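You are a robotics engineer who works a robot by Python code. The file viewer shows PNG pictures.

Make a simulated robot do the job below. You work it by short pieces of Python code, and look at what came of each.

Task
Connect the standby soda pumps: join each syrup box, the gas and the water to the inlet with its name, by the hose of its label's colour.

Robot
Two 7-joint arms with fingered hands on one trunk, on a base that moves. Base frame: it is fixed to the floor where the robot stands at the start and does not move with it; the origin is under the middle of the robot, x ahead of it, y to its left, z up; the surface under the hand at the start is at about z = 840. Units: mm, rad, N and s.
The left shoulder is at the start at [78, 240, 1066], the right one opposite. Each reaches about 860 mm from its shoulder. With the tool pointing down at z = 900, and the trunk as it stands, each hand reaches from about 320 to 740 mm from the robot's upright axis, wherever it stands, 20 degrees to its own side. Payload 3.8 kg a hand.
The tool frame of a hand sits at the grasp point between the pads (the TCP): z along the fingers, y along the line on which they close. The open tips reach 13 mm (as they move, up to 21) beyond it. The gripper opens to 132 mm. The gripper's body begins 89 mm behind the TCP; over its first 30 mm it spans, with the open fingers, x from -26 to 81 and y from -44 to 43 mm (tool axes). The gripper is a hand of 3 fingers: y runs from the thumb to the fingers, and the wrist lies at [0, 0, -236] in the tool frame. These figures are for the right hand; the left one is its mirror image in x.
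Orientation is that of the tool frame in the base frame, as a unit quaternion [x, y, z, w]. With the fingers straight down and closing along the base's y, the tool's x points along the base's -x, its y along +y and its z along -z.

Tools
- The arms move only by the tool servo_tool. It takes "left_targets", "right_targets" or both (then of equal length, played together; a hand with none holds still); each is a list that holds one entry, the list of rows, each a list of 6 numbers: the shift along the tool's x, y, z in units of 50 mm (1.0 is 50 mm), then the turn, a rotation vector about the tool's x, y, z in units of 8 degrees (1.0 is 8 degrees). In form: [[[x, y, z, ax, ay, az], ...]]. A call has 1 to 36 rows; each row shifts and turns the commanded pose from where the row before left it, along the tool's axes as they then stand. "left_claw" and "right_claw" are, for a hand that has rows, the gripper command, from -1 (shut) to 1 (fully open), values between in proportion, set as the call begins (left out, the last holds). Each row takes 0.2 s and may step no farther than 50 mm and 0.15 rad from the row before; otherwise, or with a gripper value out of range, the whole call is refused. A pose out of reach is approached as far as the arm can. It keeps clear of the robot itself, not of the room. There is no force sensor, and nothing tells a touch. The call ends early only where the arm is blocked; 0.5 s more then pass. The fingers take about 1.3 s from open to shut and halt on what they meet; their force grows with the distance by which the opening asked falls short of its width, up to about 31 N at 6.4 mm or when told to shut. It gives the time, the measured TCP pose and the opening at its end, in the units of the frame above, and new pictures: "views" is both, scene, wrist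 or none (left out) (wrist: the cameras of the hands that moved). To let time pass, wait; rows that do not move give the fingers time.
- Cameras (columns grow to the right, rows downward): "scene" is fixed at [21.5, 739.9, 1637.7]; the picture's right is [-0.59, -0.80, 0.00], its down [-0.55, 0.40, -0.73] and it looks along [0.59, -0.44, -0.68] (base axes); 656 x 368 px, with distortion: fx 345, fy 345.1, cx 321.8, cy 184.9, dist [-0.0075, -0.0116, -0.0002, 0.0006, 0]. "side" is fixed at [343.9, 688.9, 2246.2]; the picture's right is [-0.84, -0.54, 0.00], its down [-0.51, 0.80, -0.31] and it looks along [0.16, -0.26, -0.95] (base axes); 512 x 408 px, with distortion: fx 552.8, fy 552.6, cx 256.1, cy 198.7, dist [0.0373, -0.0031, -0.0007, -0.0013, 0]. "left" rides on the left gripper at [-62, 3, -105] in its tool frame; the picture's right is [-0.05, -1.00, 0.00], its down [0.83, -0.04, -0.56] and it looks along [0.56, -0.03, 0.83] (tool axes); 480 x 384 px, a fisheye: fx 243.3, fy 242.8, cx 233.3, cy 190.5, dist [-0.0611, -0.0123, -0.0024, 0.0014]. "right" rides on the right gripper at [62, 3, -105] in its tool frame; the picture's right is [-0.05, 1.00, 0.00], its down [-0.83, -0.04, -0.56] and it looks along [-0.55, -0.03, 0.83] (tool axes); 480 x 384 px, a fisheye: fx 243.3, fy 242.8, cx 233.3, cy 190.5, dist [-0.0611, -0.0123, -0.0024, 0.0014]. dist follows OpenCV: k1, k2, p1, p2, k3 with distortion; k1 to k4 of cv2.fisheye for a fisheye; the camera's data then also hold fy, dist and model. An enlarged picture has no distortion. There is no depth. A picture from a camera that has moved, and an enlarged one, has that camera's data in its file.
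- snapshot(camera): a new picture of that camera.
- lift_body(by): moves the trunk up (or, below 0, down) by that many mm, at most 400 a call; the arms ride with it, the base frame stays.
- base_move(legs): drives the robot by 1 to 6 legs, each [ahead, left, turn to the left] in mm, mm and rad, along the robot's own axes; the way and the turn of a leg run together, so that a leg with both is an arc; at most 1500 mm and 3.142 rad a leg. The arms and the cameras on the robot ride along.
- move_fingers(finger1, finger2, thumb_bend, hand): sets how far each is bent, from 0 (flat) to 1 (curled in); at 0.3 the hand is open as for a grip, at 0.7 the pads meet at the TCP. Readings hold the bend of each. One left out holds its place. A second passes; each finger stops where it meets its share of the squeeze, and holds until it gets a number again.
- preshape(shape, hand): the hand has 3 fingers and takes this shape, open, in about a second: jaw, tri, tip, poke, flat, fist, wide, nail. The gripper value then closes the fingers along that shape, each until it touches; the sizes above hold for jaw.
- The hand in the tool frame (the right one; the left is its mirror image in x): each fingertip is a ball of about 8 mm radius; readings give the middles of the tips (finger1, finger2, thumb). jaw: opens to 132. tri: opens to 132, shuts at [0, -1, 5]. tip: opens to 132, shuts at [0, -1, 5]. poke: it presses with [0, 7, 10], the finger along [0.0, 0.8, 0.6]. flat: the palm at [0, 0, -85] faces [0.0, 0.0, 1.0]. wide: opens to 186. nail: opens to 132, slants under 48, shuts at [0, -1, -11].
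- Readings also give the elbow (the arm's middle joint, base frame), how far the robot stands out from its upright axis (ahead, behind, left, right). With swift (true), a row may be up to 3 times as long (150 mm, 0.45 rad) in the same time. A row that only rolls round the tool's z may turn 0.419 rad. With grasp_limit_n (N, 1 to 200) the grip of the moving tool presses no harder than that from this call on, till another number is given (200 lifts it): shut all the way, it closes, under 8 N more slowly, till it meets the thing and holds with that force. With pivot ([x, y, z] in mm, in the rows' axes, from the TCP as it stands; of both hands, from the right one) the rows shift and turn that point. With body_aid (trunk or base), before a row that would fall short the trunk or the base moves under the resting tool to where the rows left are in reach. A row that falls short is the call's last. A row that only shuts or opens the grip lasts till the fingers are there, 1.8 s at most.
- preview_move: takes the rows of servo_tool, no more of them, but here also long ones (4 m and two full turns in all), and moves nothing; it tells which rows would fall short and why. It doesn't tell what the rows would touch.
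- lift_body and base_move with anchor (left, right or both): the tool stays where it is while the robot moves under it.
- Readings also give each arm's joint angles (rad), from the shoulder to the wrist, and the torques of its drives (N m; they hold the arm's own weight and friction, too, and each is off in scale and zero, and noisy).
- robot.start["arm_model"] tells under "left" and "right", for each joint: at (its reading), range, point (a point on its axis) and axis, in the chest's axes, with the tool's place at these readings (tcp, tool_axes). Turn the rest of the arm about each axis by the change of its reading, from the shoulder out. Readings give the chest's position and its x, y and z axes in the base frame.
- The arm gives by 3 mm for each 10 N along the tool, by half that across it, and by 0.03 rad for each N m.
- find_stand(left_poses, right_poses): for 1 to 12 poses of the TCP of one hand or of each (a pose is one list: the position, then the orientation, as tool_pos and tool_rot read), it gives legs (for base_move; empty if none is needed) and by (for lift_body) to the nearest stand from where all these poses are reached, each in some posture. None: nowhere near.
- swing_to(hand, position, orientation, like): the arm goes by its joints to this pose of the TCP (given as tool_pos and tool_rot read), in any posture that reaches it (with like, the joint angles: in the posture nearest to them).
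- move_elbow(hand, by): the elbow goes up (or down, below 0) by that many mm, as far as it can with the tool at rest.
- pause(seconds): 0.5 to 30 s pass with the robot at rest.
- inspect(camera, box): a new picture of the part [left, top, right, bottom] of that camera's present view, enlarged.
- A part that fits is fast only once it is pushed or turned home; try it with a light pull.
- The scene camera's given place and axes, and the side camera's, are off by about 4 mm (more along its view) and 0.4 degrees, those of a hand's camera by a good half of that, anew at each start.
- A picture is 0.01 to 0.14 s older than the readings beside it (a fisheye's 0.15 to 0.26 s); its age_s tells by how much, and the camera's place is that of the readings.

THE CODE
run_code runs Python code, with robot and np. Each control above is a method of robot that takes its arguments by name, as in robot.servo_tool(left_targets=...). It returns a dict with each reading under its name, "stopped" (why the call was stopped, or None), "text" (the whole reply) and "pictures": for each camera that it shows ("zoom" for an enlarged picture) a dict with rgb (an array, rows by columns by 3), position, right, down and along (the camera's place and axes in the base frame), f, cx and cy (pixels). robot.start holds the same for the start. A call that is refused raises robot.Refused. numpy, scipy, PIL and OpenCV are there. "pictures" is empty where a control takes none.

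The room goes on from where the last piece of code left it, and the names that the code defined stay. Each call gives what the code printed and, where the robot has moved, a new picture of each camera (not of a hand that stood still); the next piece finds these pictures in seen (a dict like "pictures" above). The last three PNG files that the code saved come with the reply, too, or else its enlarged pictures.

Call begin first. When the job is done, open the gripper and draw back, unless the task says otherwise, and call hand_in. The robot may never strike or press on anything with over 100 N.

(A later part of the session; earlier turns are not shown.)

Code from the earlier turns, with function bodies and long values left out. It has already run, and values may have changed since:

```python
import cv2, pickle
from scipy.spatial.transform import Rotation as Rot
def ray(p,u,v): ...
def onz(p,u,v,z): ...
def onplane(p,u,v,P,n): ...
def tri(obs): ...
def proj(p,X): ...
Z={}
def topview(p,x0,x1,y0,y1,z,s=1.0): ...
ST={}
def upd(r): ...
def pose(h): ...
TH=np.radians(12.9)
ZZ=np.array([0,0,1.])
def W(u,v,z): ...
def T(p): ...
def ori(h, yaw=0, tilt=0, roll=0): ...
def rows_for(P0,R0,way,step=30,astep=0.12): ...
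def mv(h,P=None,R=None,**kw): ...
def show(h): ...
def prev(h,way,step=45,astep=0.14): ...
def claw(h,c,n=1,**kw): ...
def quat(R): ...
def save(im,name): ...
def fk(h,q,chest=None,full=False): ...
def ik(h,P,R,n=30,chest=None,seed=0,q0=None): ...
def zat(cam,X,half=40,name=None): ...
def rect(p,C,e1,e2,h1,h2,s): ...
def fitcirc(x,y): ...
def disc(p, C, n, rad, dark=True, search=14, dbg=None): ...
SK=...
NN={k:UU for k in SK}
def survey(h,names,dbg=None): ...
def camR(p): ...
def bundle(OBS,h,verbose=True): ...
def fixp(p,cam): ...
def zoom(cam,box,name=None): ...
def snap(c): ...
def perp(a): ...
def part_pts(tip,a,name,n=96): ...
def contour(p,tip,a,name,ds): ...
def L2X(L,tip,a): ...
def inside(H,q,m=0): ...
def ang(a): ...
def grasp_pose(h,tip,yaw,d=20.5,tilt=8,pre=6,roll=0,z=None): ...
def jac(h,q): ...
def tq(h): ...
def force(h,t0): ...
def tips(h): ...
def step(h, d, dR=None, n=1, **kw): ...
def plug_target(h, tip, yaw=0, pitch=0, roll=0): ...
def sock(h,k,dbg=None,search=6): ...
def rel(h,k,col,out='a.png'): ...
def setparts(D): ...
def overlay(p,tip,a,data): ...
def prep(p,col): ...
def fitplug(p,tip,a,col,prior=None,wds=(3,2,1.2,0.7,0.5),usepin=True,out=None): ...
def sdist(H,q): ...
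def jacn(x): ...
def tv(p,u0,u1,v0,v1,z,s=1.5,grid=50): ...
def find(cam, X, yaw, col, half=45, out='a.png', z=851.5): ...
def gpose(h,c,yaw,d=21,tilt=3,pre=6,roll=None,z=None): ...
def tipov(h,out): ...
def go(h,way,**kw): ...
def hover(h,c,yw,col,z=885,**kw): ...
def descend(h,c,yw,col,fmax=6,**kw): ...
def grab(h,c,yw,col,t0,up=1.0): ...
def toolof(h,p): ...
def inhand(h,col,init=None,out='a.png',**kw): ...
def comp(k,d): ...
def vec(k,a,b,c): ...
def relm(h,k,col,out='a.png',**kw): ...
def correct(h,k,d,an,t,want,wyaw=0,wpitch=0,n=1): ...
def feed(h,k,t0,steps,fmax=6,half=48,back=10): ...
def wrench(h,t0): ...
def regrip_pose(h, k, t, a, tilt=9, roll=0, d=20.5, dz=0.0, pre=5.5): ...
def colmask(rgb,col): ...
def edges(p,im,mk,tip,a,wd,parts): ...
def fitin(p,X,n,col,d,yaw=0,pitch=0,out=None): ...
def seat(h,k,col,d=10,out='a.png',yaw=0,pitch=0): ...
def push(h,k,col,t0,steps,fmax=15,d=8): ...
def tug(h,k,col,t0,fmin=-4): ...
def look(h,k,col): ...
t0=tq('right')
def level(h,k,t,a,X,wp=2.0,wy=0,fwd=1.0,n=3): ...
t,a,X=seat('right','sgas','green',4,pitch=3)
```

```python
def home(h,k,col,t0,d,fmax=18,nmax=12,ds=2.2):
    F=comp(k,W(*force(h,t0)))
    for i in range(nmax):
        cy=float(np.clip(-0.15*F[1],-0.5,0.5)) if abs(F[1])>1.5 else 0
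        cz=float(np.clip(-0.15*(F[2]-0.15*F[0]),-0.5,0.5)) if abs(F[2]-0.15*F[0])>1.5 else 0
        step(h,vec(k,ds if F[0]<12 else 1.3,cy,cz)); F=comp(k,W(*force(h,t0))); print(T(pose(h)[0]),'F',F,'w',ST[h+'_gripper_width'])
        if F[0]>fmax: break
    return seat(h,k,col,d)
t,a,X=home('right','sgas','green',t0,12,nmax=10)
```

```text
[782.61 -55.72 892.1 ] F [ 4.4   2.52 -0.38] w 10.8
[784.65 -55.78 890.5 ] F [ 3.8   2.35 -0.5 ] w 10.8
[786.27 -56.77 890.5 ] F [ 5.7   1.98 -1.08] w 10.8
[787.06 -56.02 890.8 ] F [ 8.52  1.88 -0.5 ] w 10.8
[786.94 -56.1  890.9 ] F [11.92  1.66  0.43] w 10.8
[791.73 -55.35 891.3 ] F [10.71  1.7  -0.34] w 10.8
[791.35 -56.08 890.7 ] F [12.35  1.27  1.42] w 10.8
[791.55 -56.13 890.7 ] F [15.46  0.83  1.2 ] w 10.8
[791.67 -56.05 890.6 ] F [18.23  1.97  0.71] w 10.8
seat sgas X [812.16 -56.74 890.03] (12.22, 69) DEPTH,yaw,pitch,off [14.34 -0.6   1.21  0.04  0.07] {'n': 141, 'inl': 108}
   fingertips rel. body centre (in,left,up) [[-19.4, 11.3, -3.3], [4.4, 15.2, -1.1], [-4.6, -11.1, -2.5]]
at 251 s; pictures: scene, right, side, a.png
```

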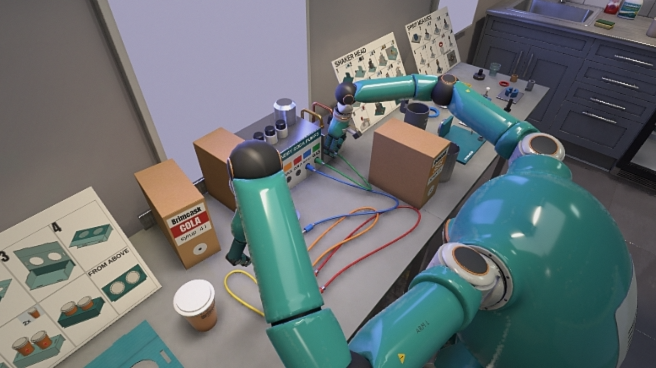

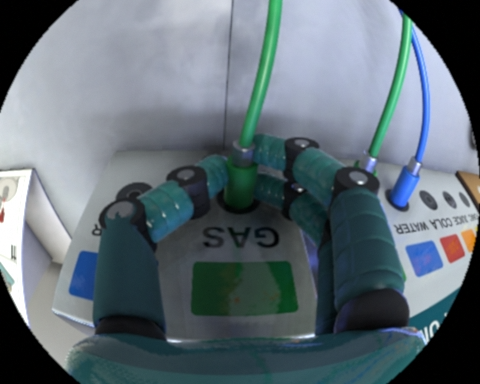

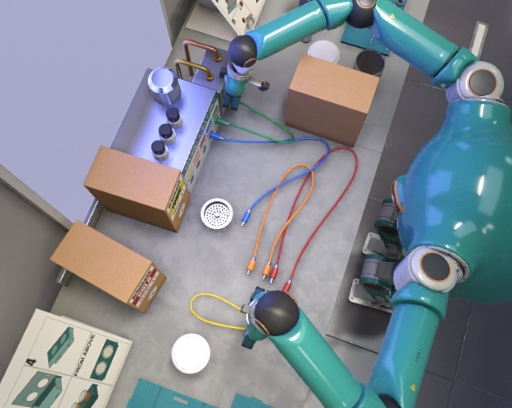

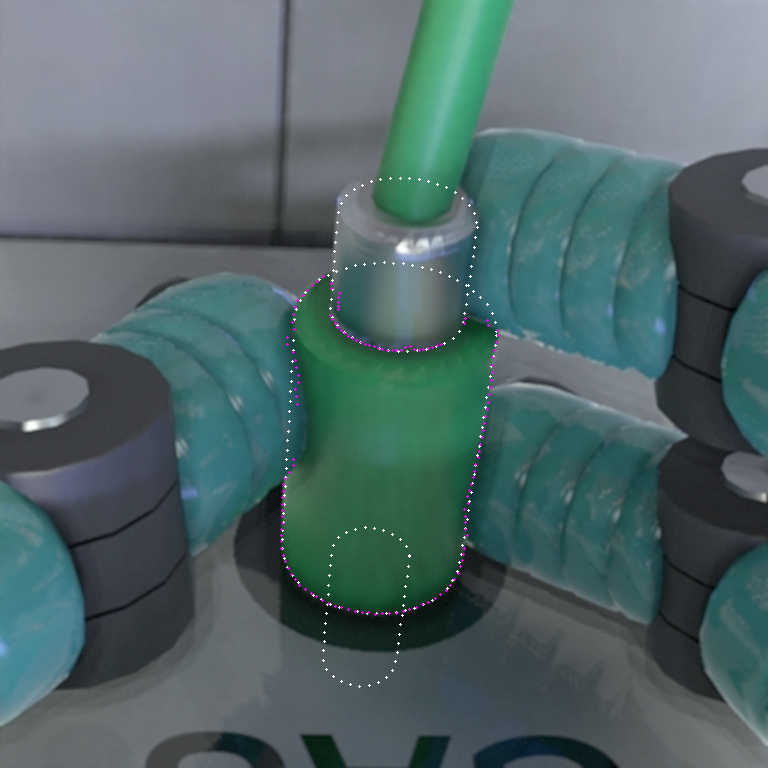

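```python
tug('right','sgas','green',t0)
step('right',vec('sgas',-4,0,38),n=3)
t,a,X=seat('right','sgas','green',13)
go('right',[(W(760,-50,1000),ori('right',0,8)),(W(700,40,1080),ori('right',20,5))],claw=-0.55)
r=upd(robot.base_move(legs=[[0,100,0]])); print(r['stopped'],T([*ST['robot x, y, heading'][:2],0]))
mv('right',W(640,220,990),ori('right',80,3))
save(tv(snap('right'),450,830,0,420,848,2),'b.png')
```

```text
tug [791.33 -56.18 890.6 ] [10.2   0.65  1.35]
  tug [791.01 -56.21 890.6 ] [ 3.39 -0.07  1.86]
  tug [790.8  -56.27 890.7 ] [-1.   -1.18  2.78]
  tug [792.17 -56.99 891.1 ] [-4.87 -1.39  2.82]
seat sgas X [811.07 -57.02 890.51] (12.36, 74) DEPTH,yaw,pitch,off [14.45 -0.47  1.03  0.04  0.05] {'n': 141, 'inl': 112}
   fingertips rel. body centre (in,left,up) [[-18.8, 10.0, -4.0], [4.0, 15.1, -1.2], [-5.1, -11.2, -2.8]]
seat sgas X [811.45 -56.57 889.37] (12.3, 90) DEPTH,yaw,pitch,off [14.25  0.14  0.3  -0.   -0.01] {'n': 163, 'inl': 159}
   fingertips rel. body centre (in,left,up) [[-26.1, 18.8, 33.5], [-3.1, 21.6, 39.2], [-10.1, -20.5, 35.6]]
right uvz [ 700.47   38.49 1081.3 ] zaxis [ 0.09  0.03 -1.  ] w 28.5 q [ 2.43  0.72 -1.36  1.2   1.89 -1.75 -0.87] elb [ 513.83 -203.55 1231.8 ]
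None [141.69 161.75   0.  ]
right uvz [640.38 218.65 992.6 ] zaxis [ 0.01  0.05 -1.  ] w 28.5 q [ 2.26  0.59 -1.27  1.38  1.82 -1.66 -1.64] elb [ 535.79  -70.91 1178.2 ]
at 262 s; pictures: scene, right, left, side, a.png, b.png
```

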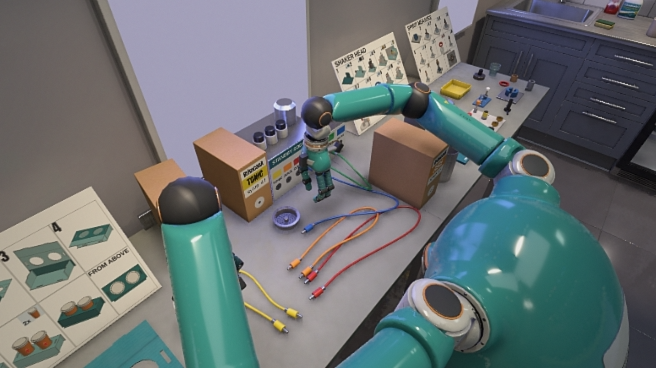

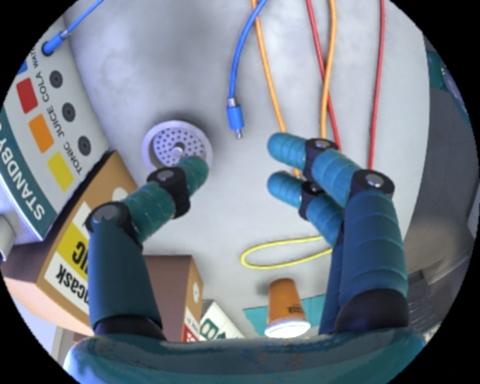

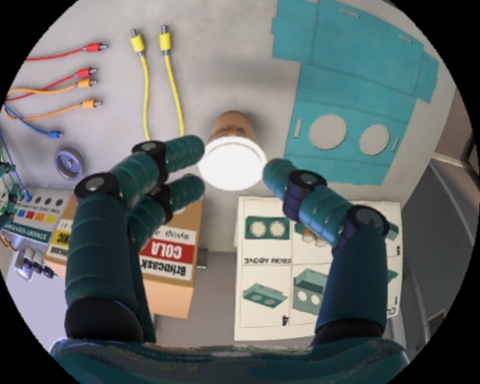

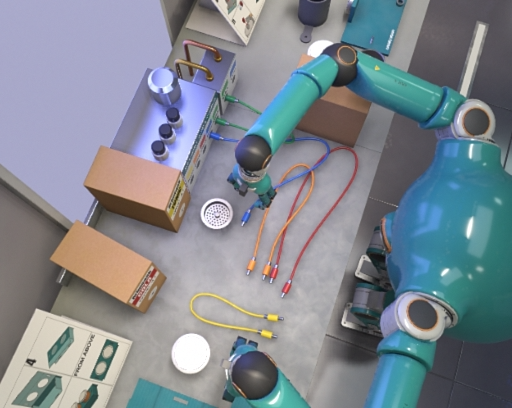

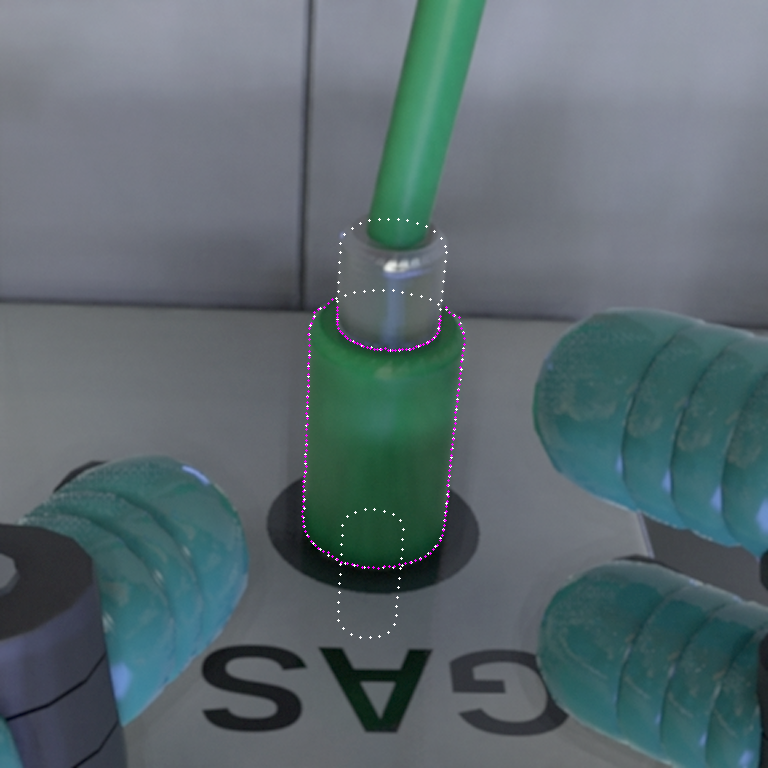

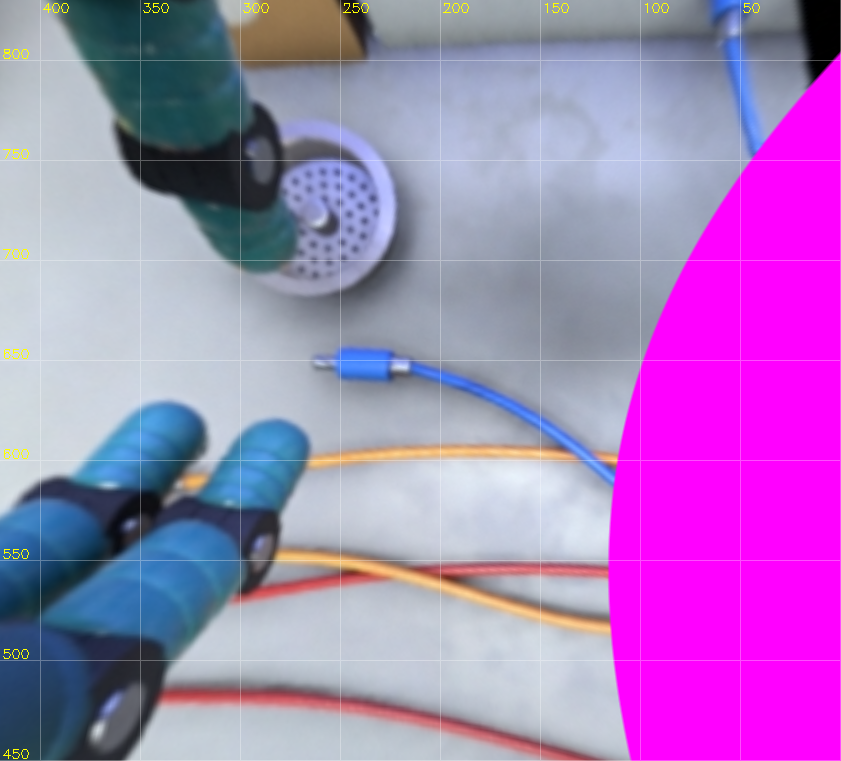

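```python
def tiprel(h,c,yw):
    P,R=toolof(h,Z['f']); a=Rot.from_euler('z',TH+np.radians(yw)).apply([1,0,0]); e=np.cross(ZZ,a); tp=P+np.array(ST[h+'_fingertips'])@R.T-c
    r=np.stack([tp@a,tp@e,tp[:,2]],1); print('tips rel. body centre (along,left,up)',np.round(r,1).tolist()); return r
def descend(h,c,yw,col,fmax=6,**kw):
    P,R=gpose(h,c,yw,z=864,**kw); mv(h,P,R,step=10,quiet=True); t0=tq(h)
    c,yw=find(h,c,yw,col,half=52,z=850)
    P,R=gpose(h,c,yw,z=858.5,**kw); P0,R0=toolof(h,Z['f']); step(h,P-P0,Rot.from_matrix(R@R0.T).as_rotvec())
    for i in range(8):
        step(h,[0,0,-1.5]); F=force(h,t0); print(T(pose(h)[0]),tips(h)[:,2],F)
        if F[2]<-fmax: break
    c,yw=find(h,c,yw,col,half=52,z=850); tiprel(h,c,yw)
    return c,yw,t0
def grab(h,c,yw,col,t0,fz=10):
    claw(h,-0.73,2)
    for i in range(4):
        F=force(h,t0); print('  pre',F,tips(h)[:,2],ST[h+'_gripper_width'])
        if F[2]<-fz: break
        step(h,[0,0,-1.3])
    claw(h,-1,2); print('w',ST[h+'_gripper_width'],force(h,t0))
    P,R=pose(h); a=Rot.from_euler('z',TH+np.radians(yw)).apply([1,0,0])
    inhand(h,col,(R.T@(c+27*a-P),R.T@a),'b.png')
    step(h,[0,0,30],n=2); inhand(h,col); print(ST[h+'_fingertips'])
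claw('right',-0.65,2)
c,yw=hover('right',W(648,238,850),88,'blue',z=895)
c,yw,t0=descend('right',c,yw,'blue',fmax=4,tilt=4,d=20)
```

```text
right uvz [647.05 228.51 895.  ] zaxis [-0.05  0.04 -1.  ] w 22.0 q [ 2.11  0.51 -1.33  1.34  1.74 -1.56 -1.93] elb [ 549.72  -61.17 1124.6 ]
found blue centre [651.78 231.65 851.5 ] fit z 849.6 yaw,pitch [84.63 -0.44] {'n': 185, 'inl': 149, 'med': 0.033}
found blue centre [652.26 234.06 850.  ] fit z 849.9 yaw,pitch [84.51 -0.13] {'n': 181, 'inl': 149, 'med': 0.03}
[650.6  229.24 856.4 ] [851.58 853.27 851.41] [-0.07 -0.43 -0.81]
[649.46 230.53 855.7 ] [850.89 852.57 850.71] [-0.14  1.17 -4.4 ]
found blue centre [650.86 235.16 850.  ] fit z 850.1 yaw,pitch [85.02 -2.96] {'n': 186, 'inl': 166, 'med': 0.022}
tips rel. body centre (along,left,up) [[-19.1, 18.4, 1.8], [3.1, 18.9, 3.5], [-5.1, -20.2, 1.6]]
at 267 s; pictures: scene, right, side, a.png
```

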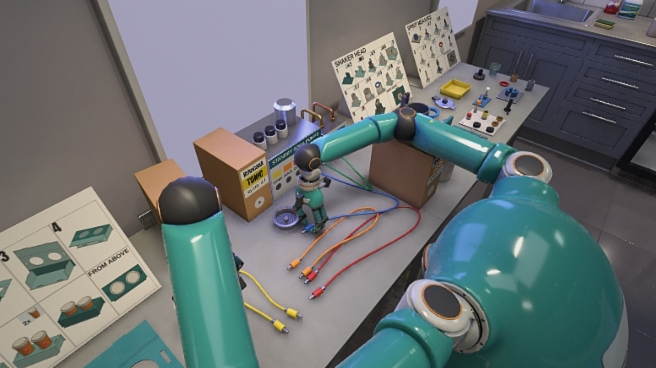

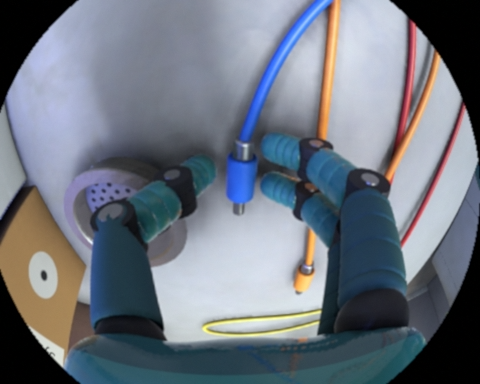

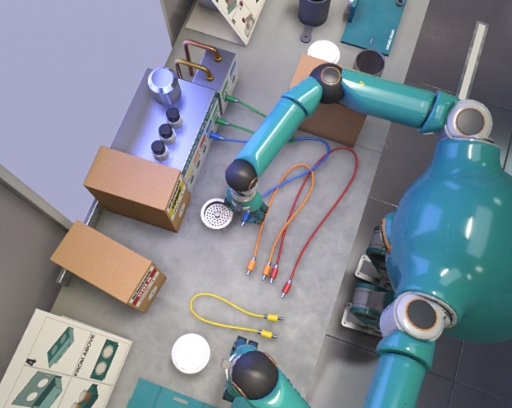

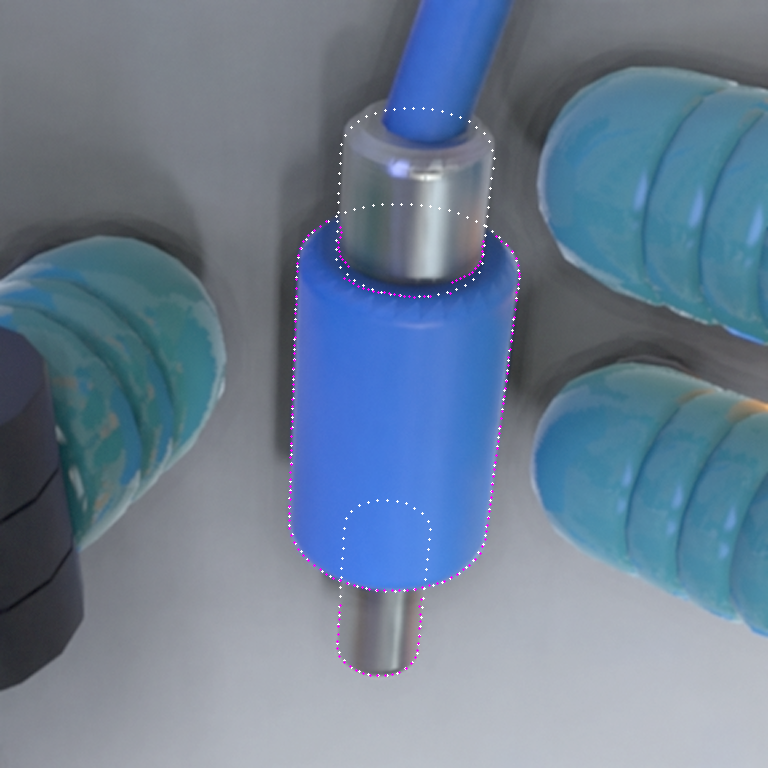

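```python
grab('right',c,yw,'blue',t0)
```

```text
pre [ 0.53 -0.01 -1.99] [852.16 853.38 852.63] 16.4
  pre [-0.17 -0.17 -3.31] [849.86 851.07 851.84] 17.8
  pre [-0.18  0.55 -6.56] [850.87 851.57 850.8 ] 17.7
  pre [ 0.62  1.26 -8.94] [850.77 851.47 850.7 ] 17.8
w 15.5 [-0.98 -0.63 -9.52]
tip tool [-33.05  -3.52   6.54] yaw,pitch tool [-5.04  4.03] | world [654.53 261.02 849.38] [85.21 -0.17] {'n': 125, 'inl': 102, 'med': 0.04} w 15.5
tip tool [-33.65  -3.17   7.64] yaw,pitch tool [-4.35  3.32] | world [653.88 261.9  872.61] [85.93  0.43] {'n': 123, 'inl': 103, 'med': 0.038} w 15.0
[[12.3, 11.7, 4.4], [-11.8, 12.8, 4.0], [0.3, -11.3, 2.5]]
at 272 s; pictures: scene, right, side, b.png, a.png
```

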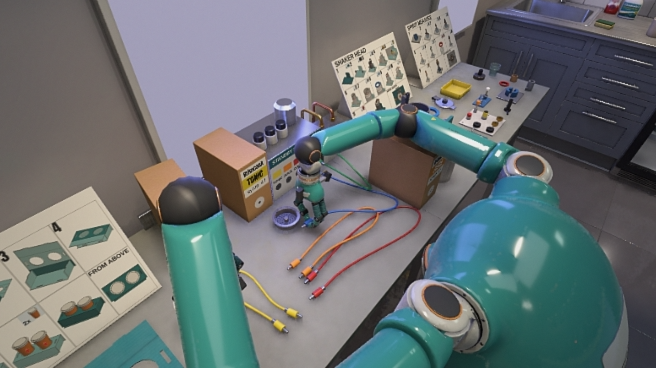

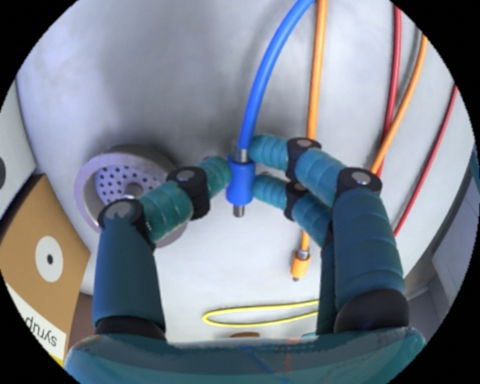

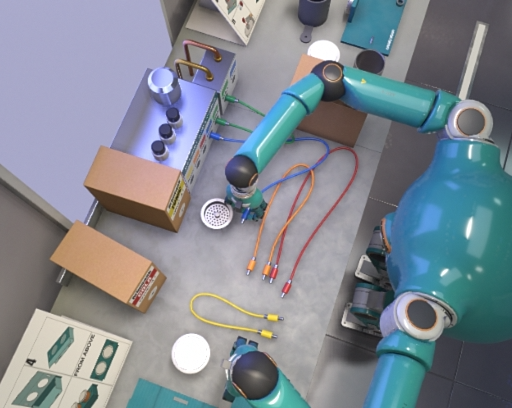

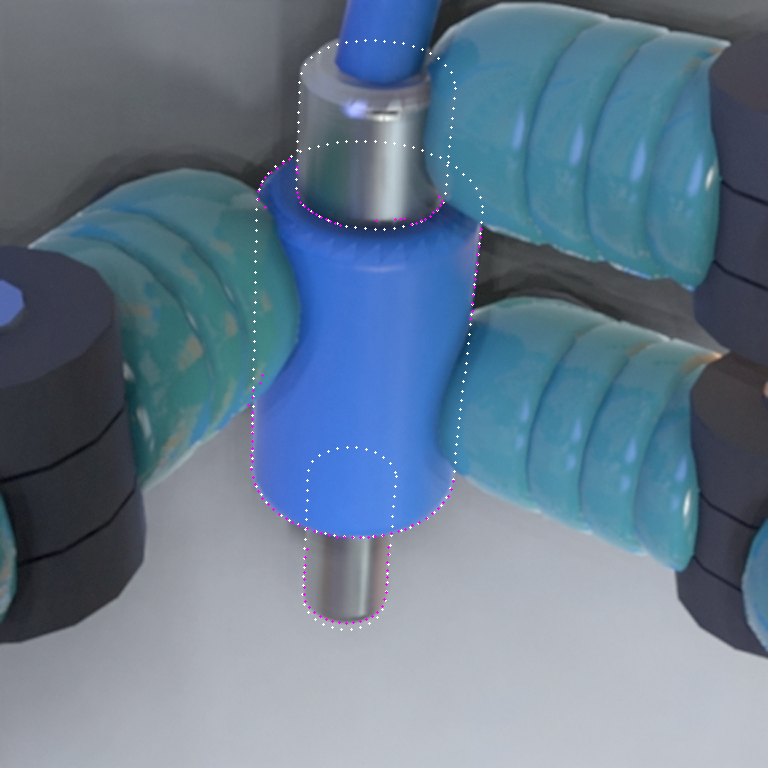

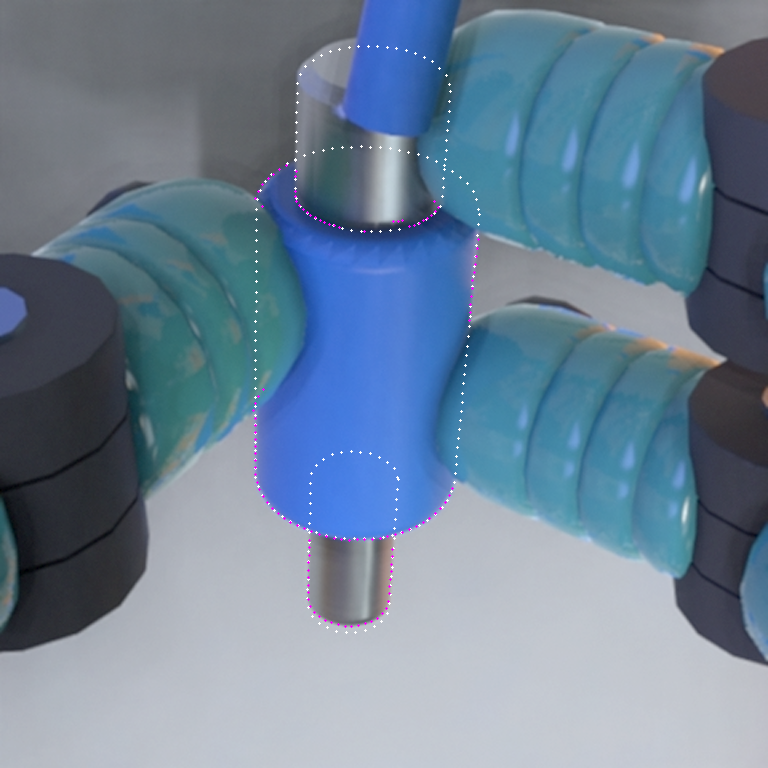

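```python
SK['swater']=W(812.3,-117.5,890)
way=[plug_target('right',W(660,240,960),75),plug_target('right',W(730,110,1000),35),plug_target('right',W(780,-10,990),8),plug_target('right',W(790,-100,940),0),plug_target('right',SK['swater']+W(-8,0,1),0,1.5)]
go('right',way,step=22,astep=0.12)
t0=tq('right')
d,an,t,X,f=look('right','swater','blue')
```

```text
right uvz [ 771.49 -115.04  894.9 ] zaxis [ 0.08 -0.   -1.  ] w 0.0 q [ 1.99  1.16 -1.42  1.31  1.7  -1.48 -1.05] elb [ 489.18 -257.41 1133.7 ]
tip tool [-34.52  -2.97   9.84] yaw,pitch tool [-10.17   2.81] | world [ 806.23 -115.07  888.57] [-5.81  2.02] {'n': 31, 'inl': 21, 'med': 0.09} w 0.0
  socket swater [ 811.88 -116.24  889.23] r 12.24 n 93 | tip-socket [-5.64  1.17 -0.66] yaw,pitch [-5.81  2.02]
at 279 s; pictures: scene, right, side, b.png, a.png
```

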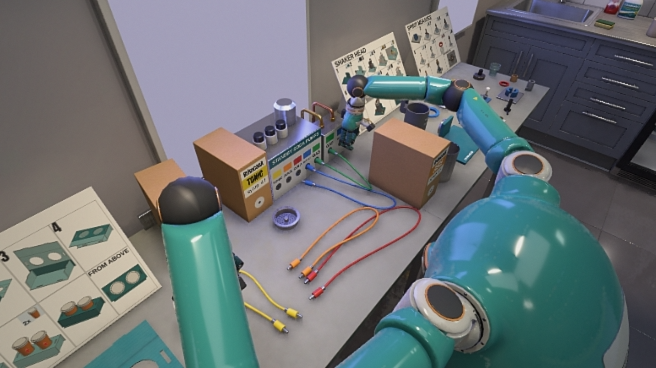

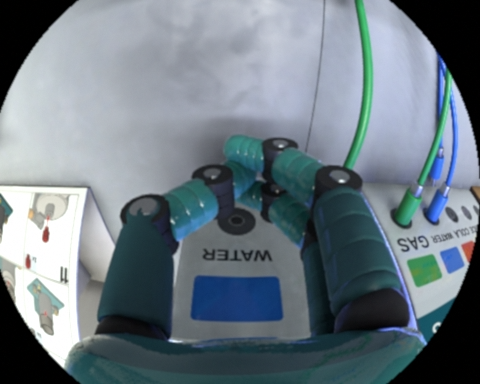

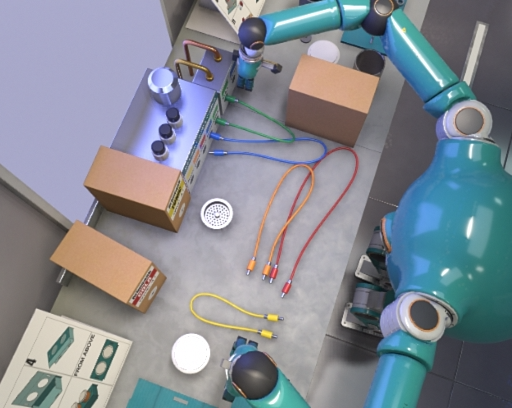

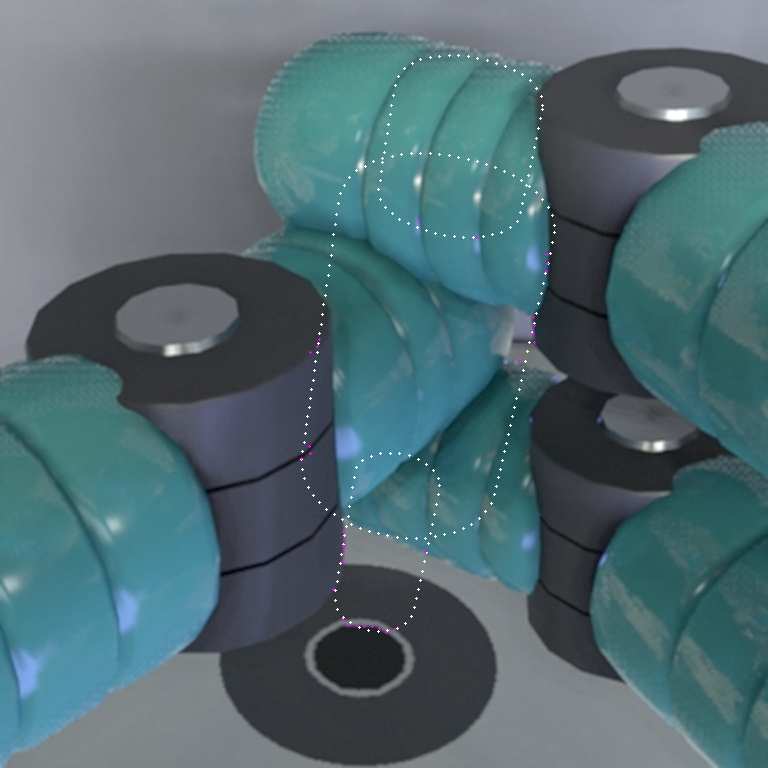

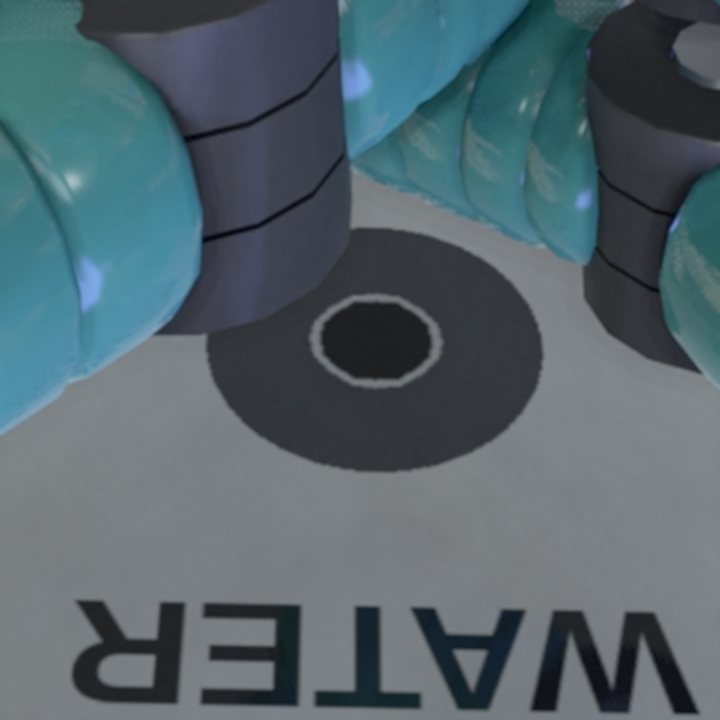

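```python
go('right',[(W(755,-110,960),ori('right',0,5)),(W(740,60,1000),ori('right',0,0)),(W(745,110,975),ori('right',0,0))],claw=0.6)
p=snap('right'); save(tv(p,560,830,-80,300,848,2.6),'a.png')
save(zoom('scene',[280,150,420,240])['rgb'],'b.png')
```

```text
right uvz [741.84 108.01 975.5 ] zaxis [-0.   -0.01 -1.  ] w 104.1 q [ 2.24  0.69 -1.4   1.09  1.81 -1.68 -0.67] elb [ 533.9  -101.56 1172.5 ]
at 284 s; pictures: scene, right, side, a.png, b.png
```

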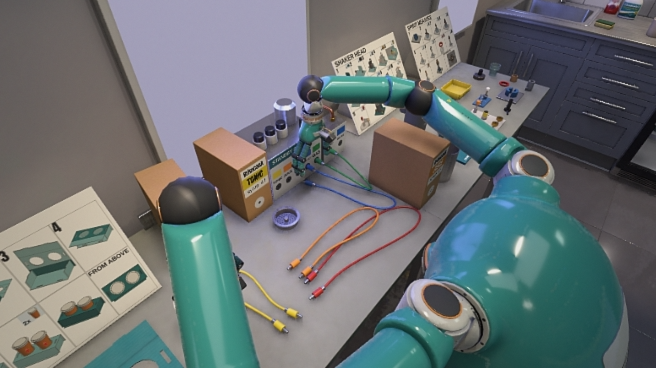

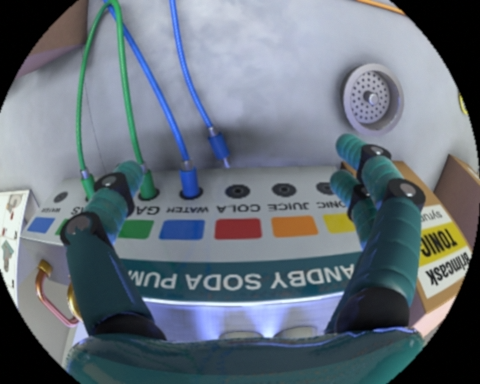

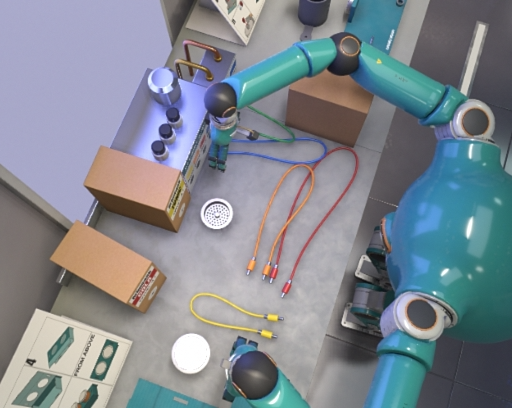

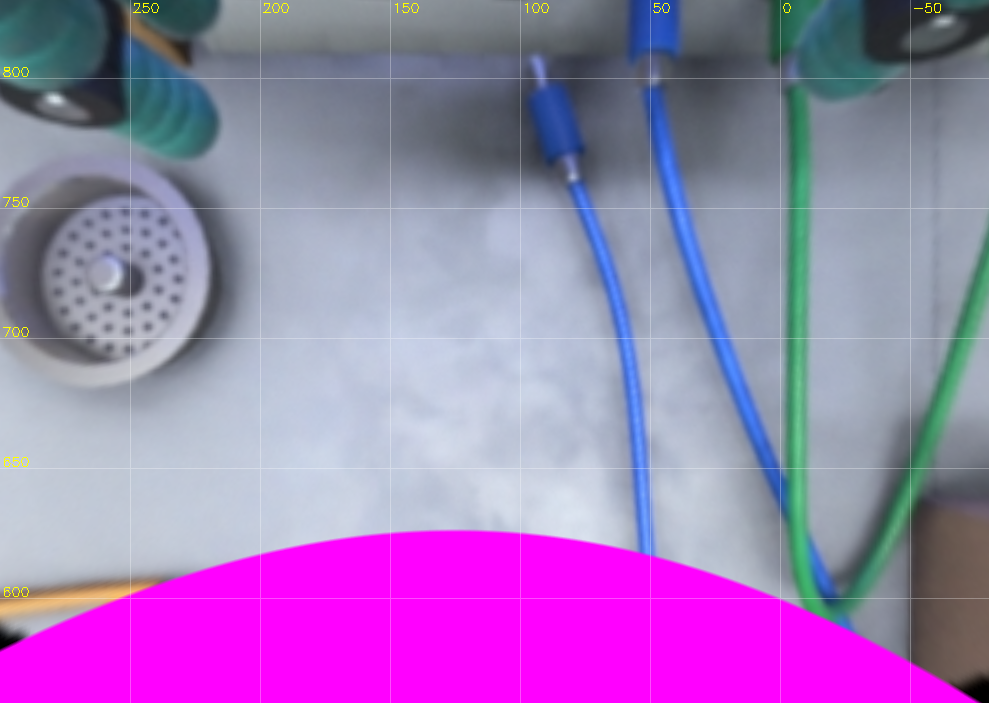

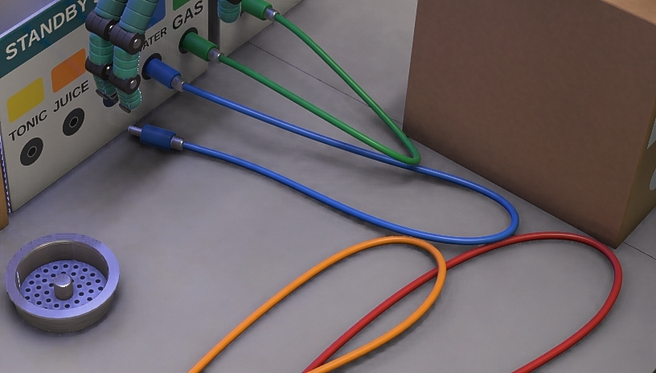

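```python
claw('right',-0.74,4)
go('right',[(W(688,64,930),ori('right',10,0,3)),(W(688,62,872),ori('right',10,0,3))],step=15)
t0=tq('right')
save(cv2.resize(zat('right',pose('right')[0]-[0,0,25],80)['rgb'],None,fx=1.4,fy=1.4),'a.png')
```

```text
right uvz [686.93  61.8  869.6 ] zaxis [-0.01  0.05 -1.  ] w 16.9 q [ 2.05  0.95 -1.44  1.58  1.76 -1.44 -0.68] elb [ 521.84 -194.1  1126.4 ]
at 289 s; pictures: scene, right, side, a.png
```

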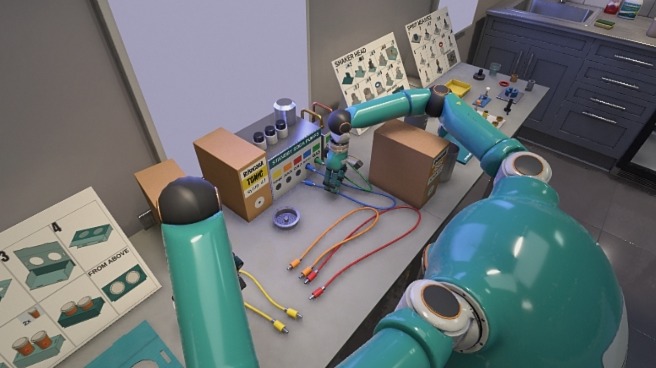

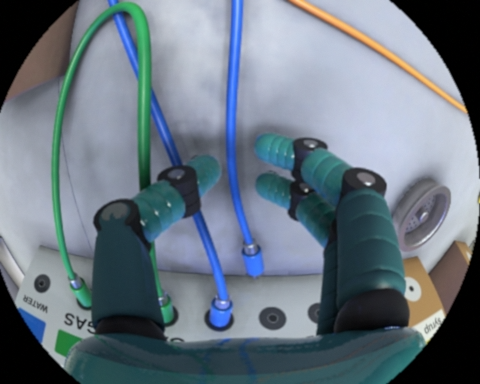

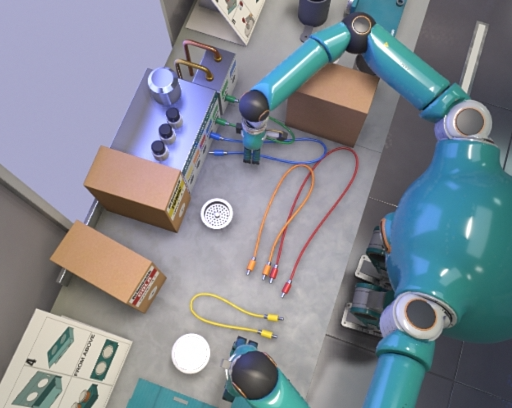

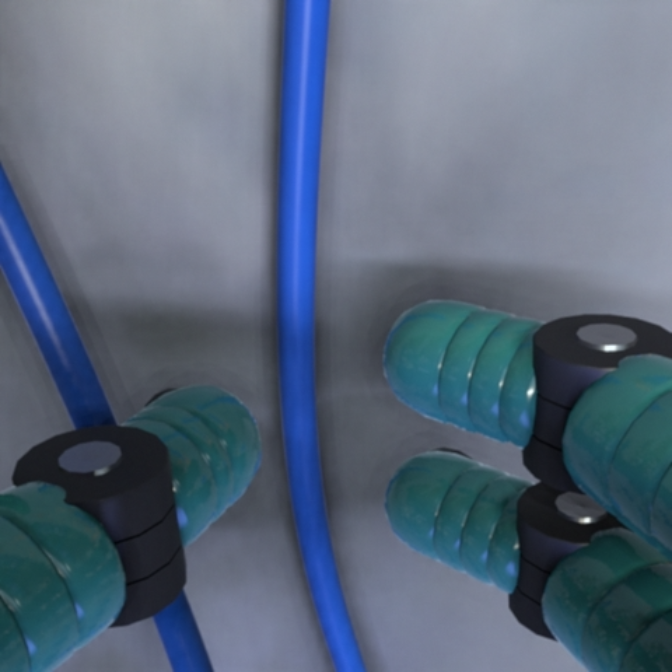

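```python
step('right',W(0,-2,-10),n=2)
for i in range(6):
    step('right',[0,0,-1.5]); F=force('right',t0); print(T(pose('right')[0]),F)
    if F[2]<-2.5: break
claw('right',-0.96,3,grasp_limit_n=8); print(ST['right_gripper_width'],ST['right_fingertips'],force('right',t0))
step('right',W(-42,72,0),np.radians(8)*ZZ,n=10); print(force('right',t0))
claw('right',-0.6,3,grasp_limit_n=200)
step('right',[0,0,60],n=3)
p=snap('right'); save(tv(p,560,830,-40,300,848,2.6),'a.png')
```

```text
[688.11  61.12 858.8 ] [ 0.01  0.2  -0.77]
[689.35  59.81 857.8 ] [-0.57 -0.09 -0.09]
[687.49  59.73 857.9 ] [-0.29  0.02 -0.38]
[688.99  59.59 856.7 ] [ 0.03  0.07 -0.74]
[688.99  59.59 856.4 ] [ 0.4   0.77 -3.34]
4.6 [[11.8, 8.3, 4.0], [-12.0, 8.1, 4.0], [-0.2, -8.2, 2.4]] [-0.28  0.04  0.24]
[-0.75  0.78 -1.25]
at 299 s; pictures: scene, right, side, a.png
```

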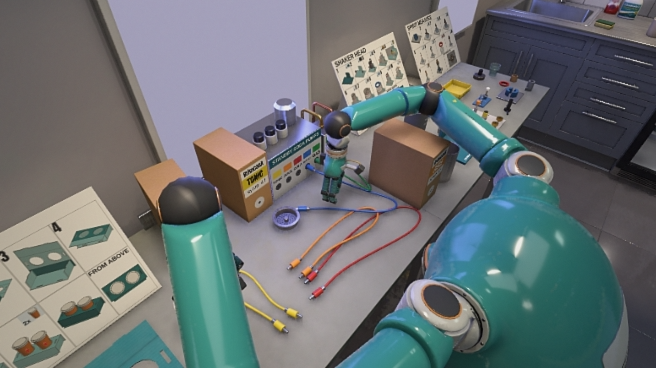

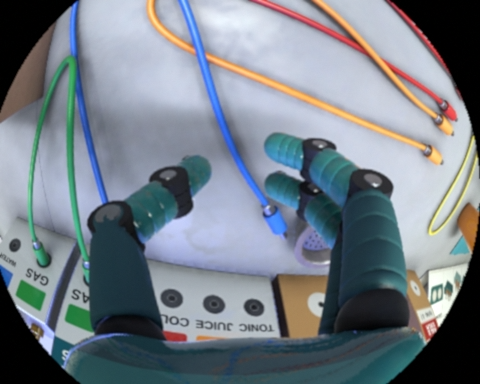

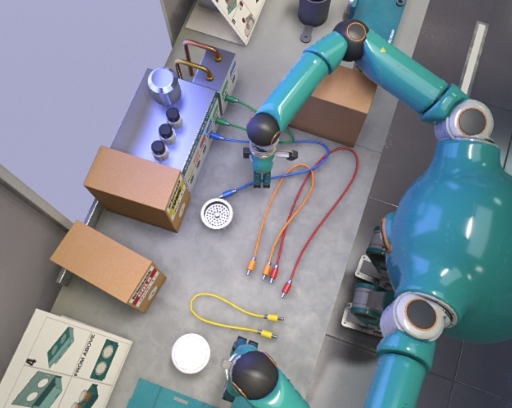

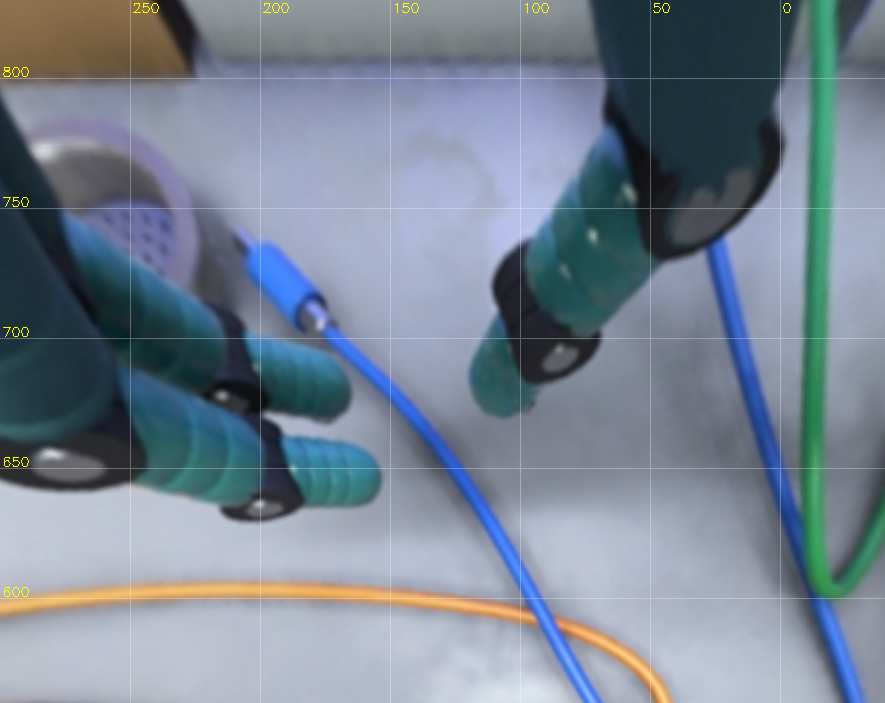

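```python
claw('right',-0.74,2)
mv('right',W(655,128,868),ori('right',30,0,3),step=15); t0=tq('right')
step('right',W(0,0,-8),n=1)
for i in range(6):
    step('right',[0,0,-1.5]); F=force('right',t0); print(T(pose('right')[0]),F)
    if F[2]<-2.5: break
claw('right',-0.96,3,grasp_limit_n=8); print(ST['right_gripper_width'])
step('right',W(-3,-28,0),np.radians(-8)*ZZ,n=6); print(force('right',t0))
claw('right',-0.6,3,grasp_limit_n=200)
step('right',[0,0,60],n=3)
mv('right',W(700,140,930),ori('right',35,3,3))
p=snap('right'); save(tv(p,600,830,0,300,848,2.6),'a.png')
```

```text
right uvz [656.78 128.11 869.5 ] zaxis [-0.03  0.05 -1.  ] w 18.1 q [ 2.07  0.8  -1.42  1.59  1.75 -1.46 -0.86] elb [ 537.62 -152.06 1124.4 ]
[655.32 128.03 859.5 ] [-0.18 -0.02  0.26]
[656.2  127.83 858.4 ] [-0.17  0.42 -0.5 ]
[654.97 128.73 857.6 ] [-0.15  0.13 -0.25]
[655.97 128.19 855.8 ] [-0.27  0.67 -1.33]
[656.05 128.07 855.5 ] [-0.14  1.64 -4.64]
7.3
[-0.48 -0.12 -0.66]
right uvz [700.47 138.82 929.4 ] zaxis [ 0.02  0.08 -1.  ] w 26.9 q [ 2.14  0.75 -1.37  1.38  1.78 -1.53 -1.07] elb [ 538.49 -132.15 1150.6 ]
at 312 s; pictures: scene, right, side, a.png
```

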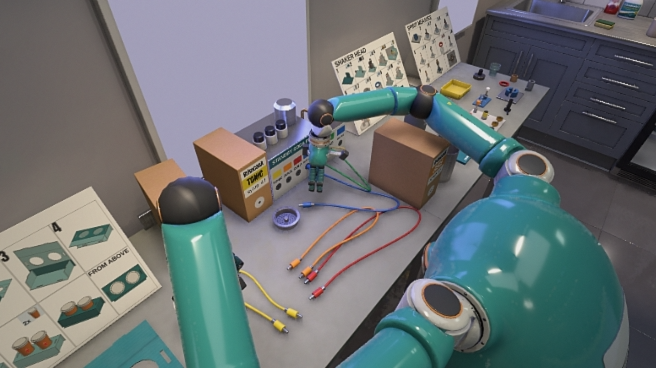

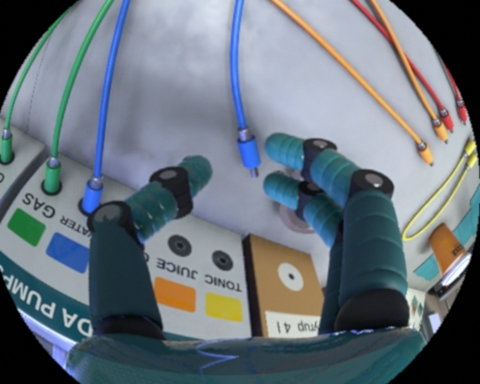

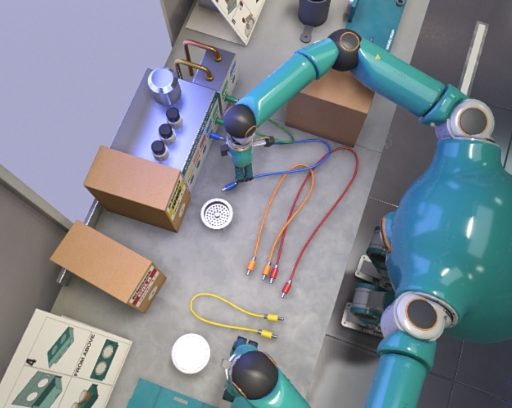

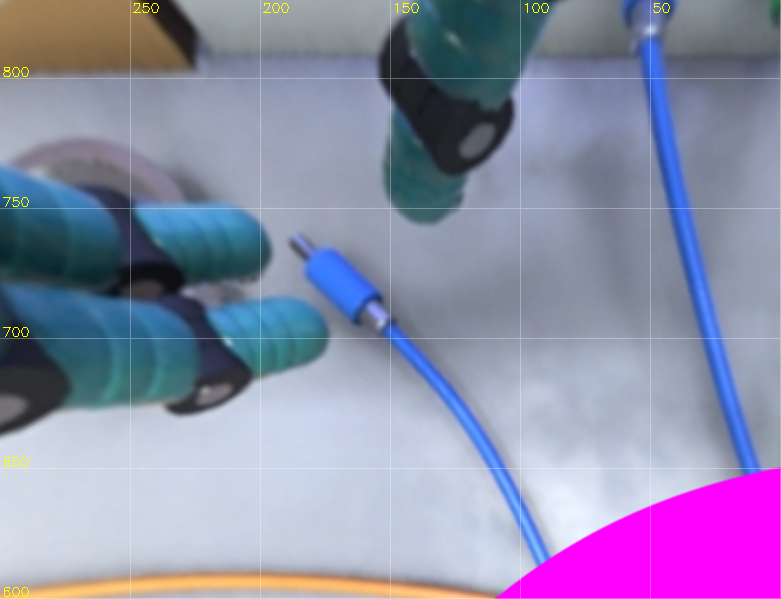

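```python
upd(robot.preshape(shape='nail',hand='right'))
claw('right',-0.6,5); print(ST['right_gripper_width'],ST['right_fingertips'])
def npose(h,c,yaw,z,d=20.5,tilt=4,pre=6,roll=0,zt=-11):
    a=Rot.from_euler('z',TH+np.radians(yaw)).apply([1,0,0]); R=ori(h,yaw+(-pre if h=='left' else pre),tilt,roll)
    cc=c-(d-13)*a; cc[2]=z
    return cc-zt*R[:,2],R
P,R=npose('right',W(720,168,850),45,885); mv('right',P,R,step=15)
c,yw=find('right',W(720,168,850),45,'blue',half=52,z=850)
P,R=npose('right',c,yw,862); mv('right',P,R,step=10); t0=tq('right')
c,yw=find('right',c,yw,'blue',half=56,z=850); tiprel('right',c,yw)
save(zoom('scene',[290,165,340,215])['rgb'],'b.png')
```

```text
25.6 [[12.6, 21.1, -10.9], [-12.6, 20.3, -10.6], [0.5, -21.9, -11.5]]
right uvz [715.46 163.5  873.8 ] zaxis [ 0.04  0.05 -1.  ] w 26.0 q [ 2.08  0.64 -1.4   1.3   1.68 -1.47 -1.35] elb [ 548.32  -99.52 1115.8 ]
found blue centre [718.83 165.18 850.  ] fit z 848.8 yaw,pitch [46.52 -0.56] {'n': 183, 'inl': 148, 'med': 0.034}
right uvz [712.74 160.12 851.7 ] zaxis [ 0.04  0.06 -1.  ] w 26.0 q [ 2.03  0.64 -1.4   1.33  1.65 -1.43 -1.37] elb [ 545.43 -105.43 1103.9 ]
found blue centre [719.62 165.01 850.  ] fit z 848.7 yaw,pitch [46.77 -0.32] {'n': 187, 'inl': 159, 'med': 0.032}
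tips rel. body centre (along,left,up) [[-22.3, 20.0, 10.7], [2.8, 21.8, 12.2], [-5.8, -21.5, 12.1]]
at 319 s; pictures: scene, right, side, a.png, b.png
```

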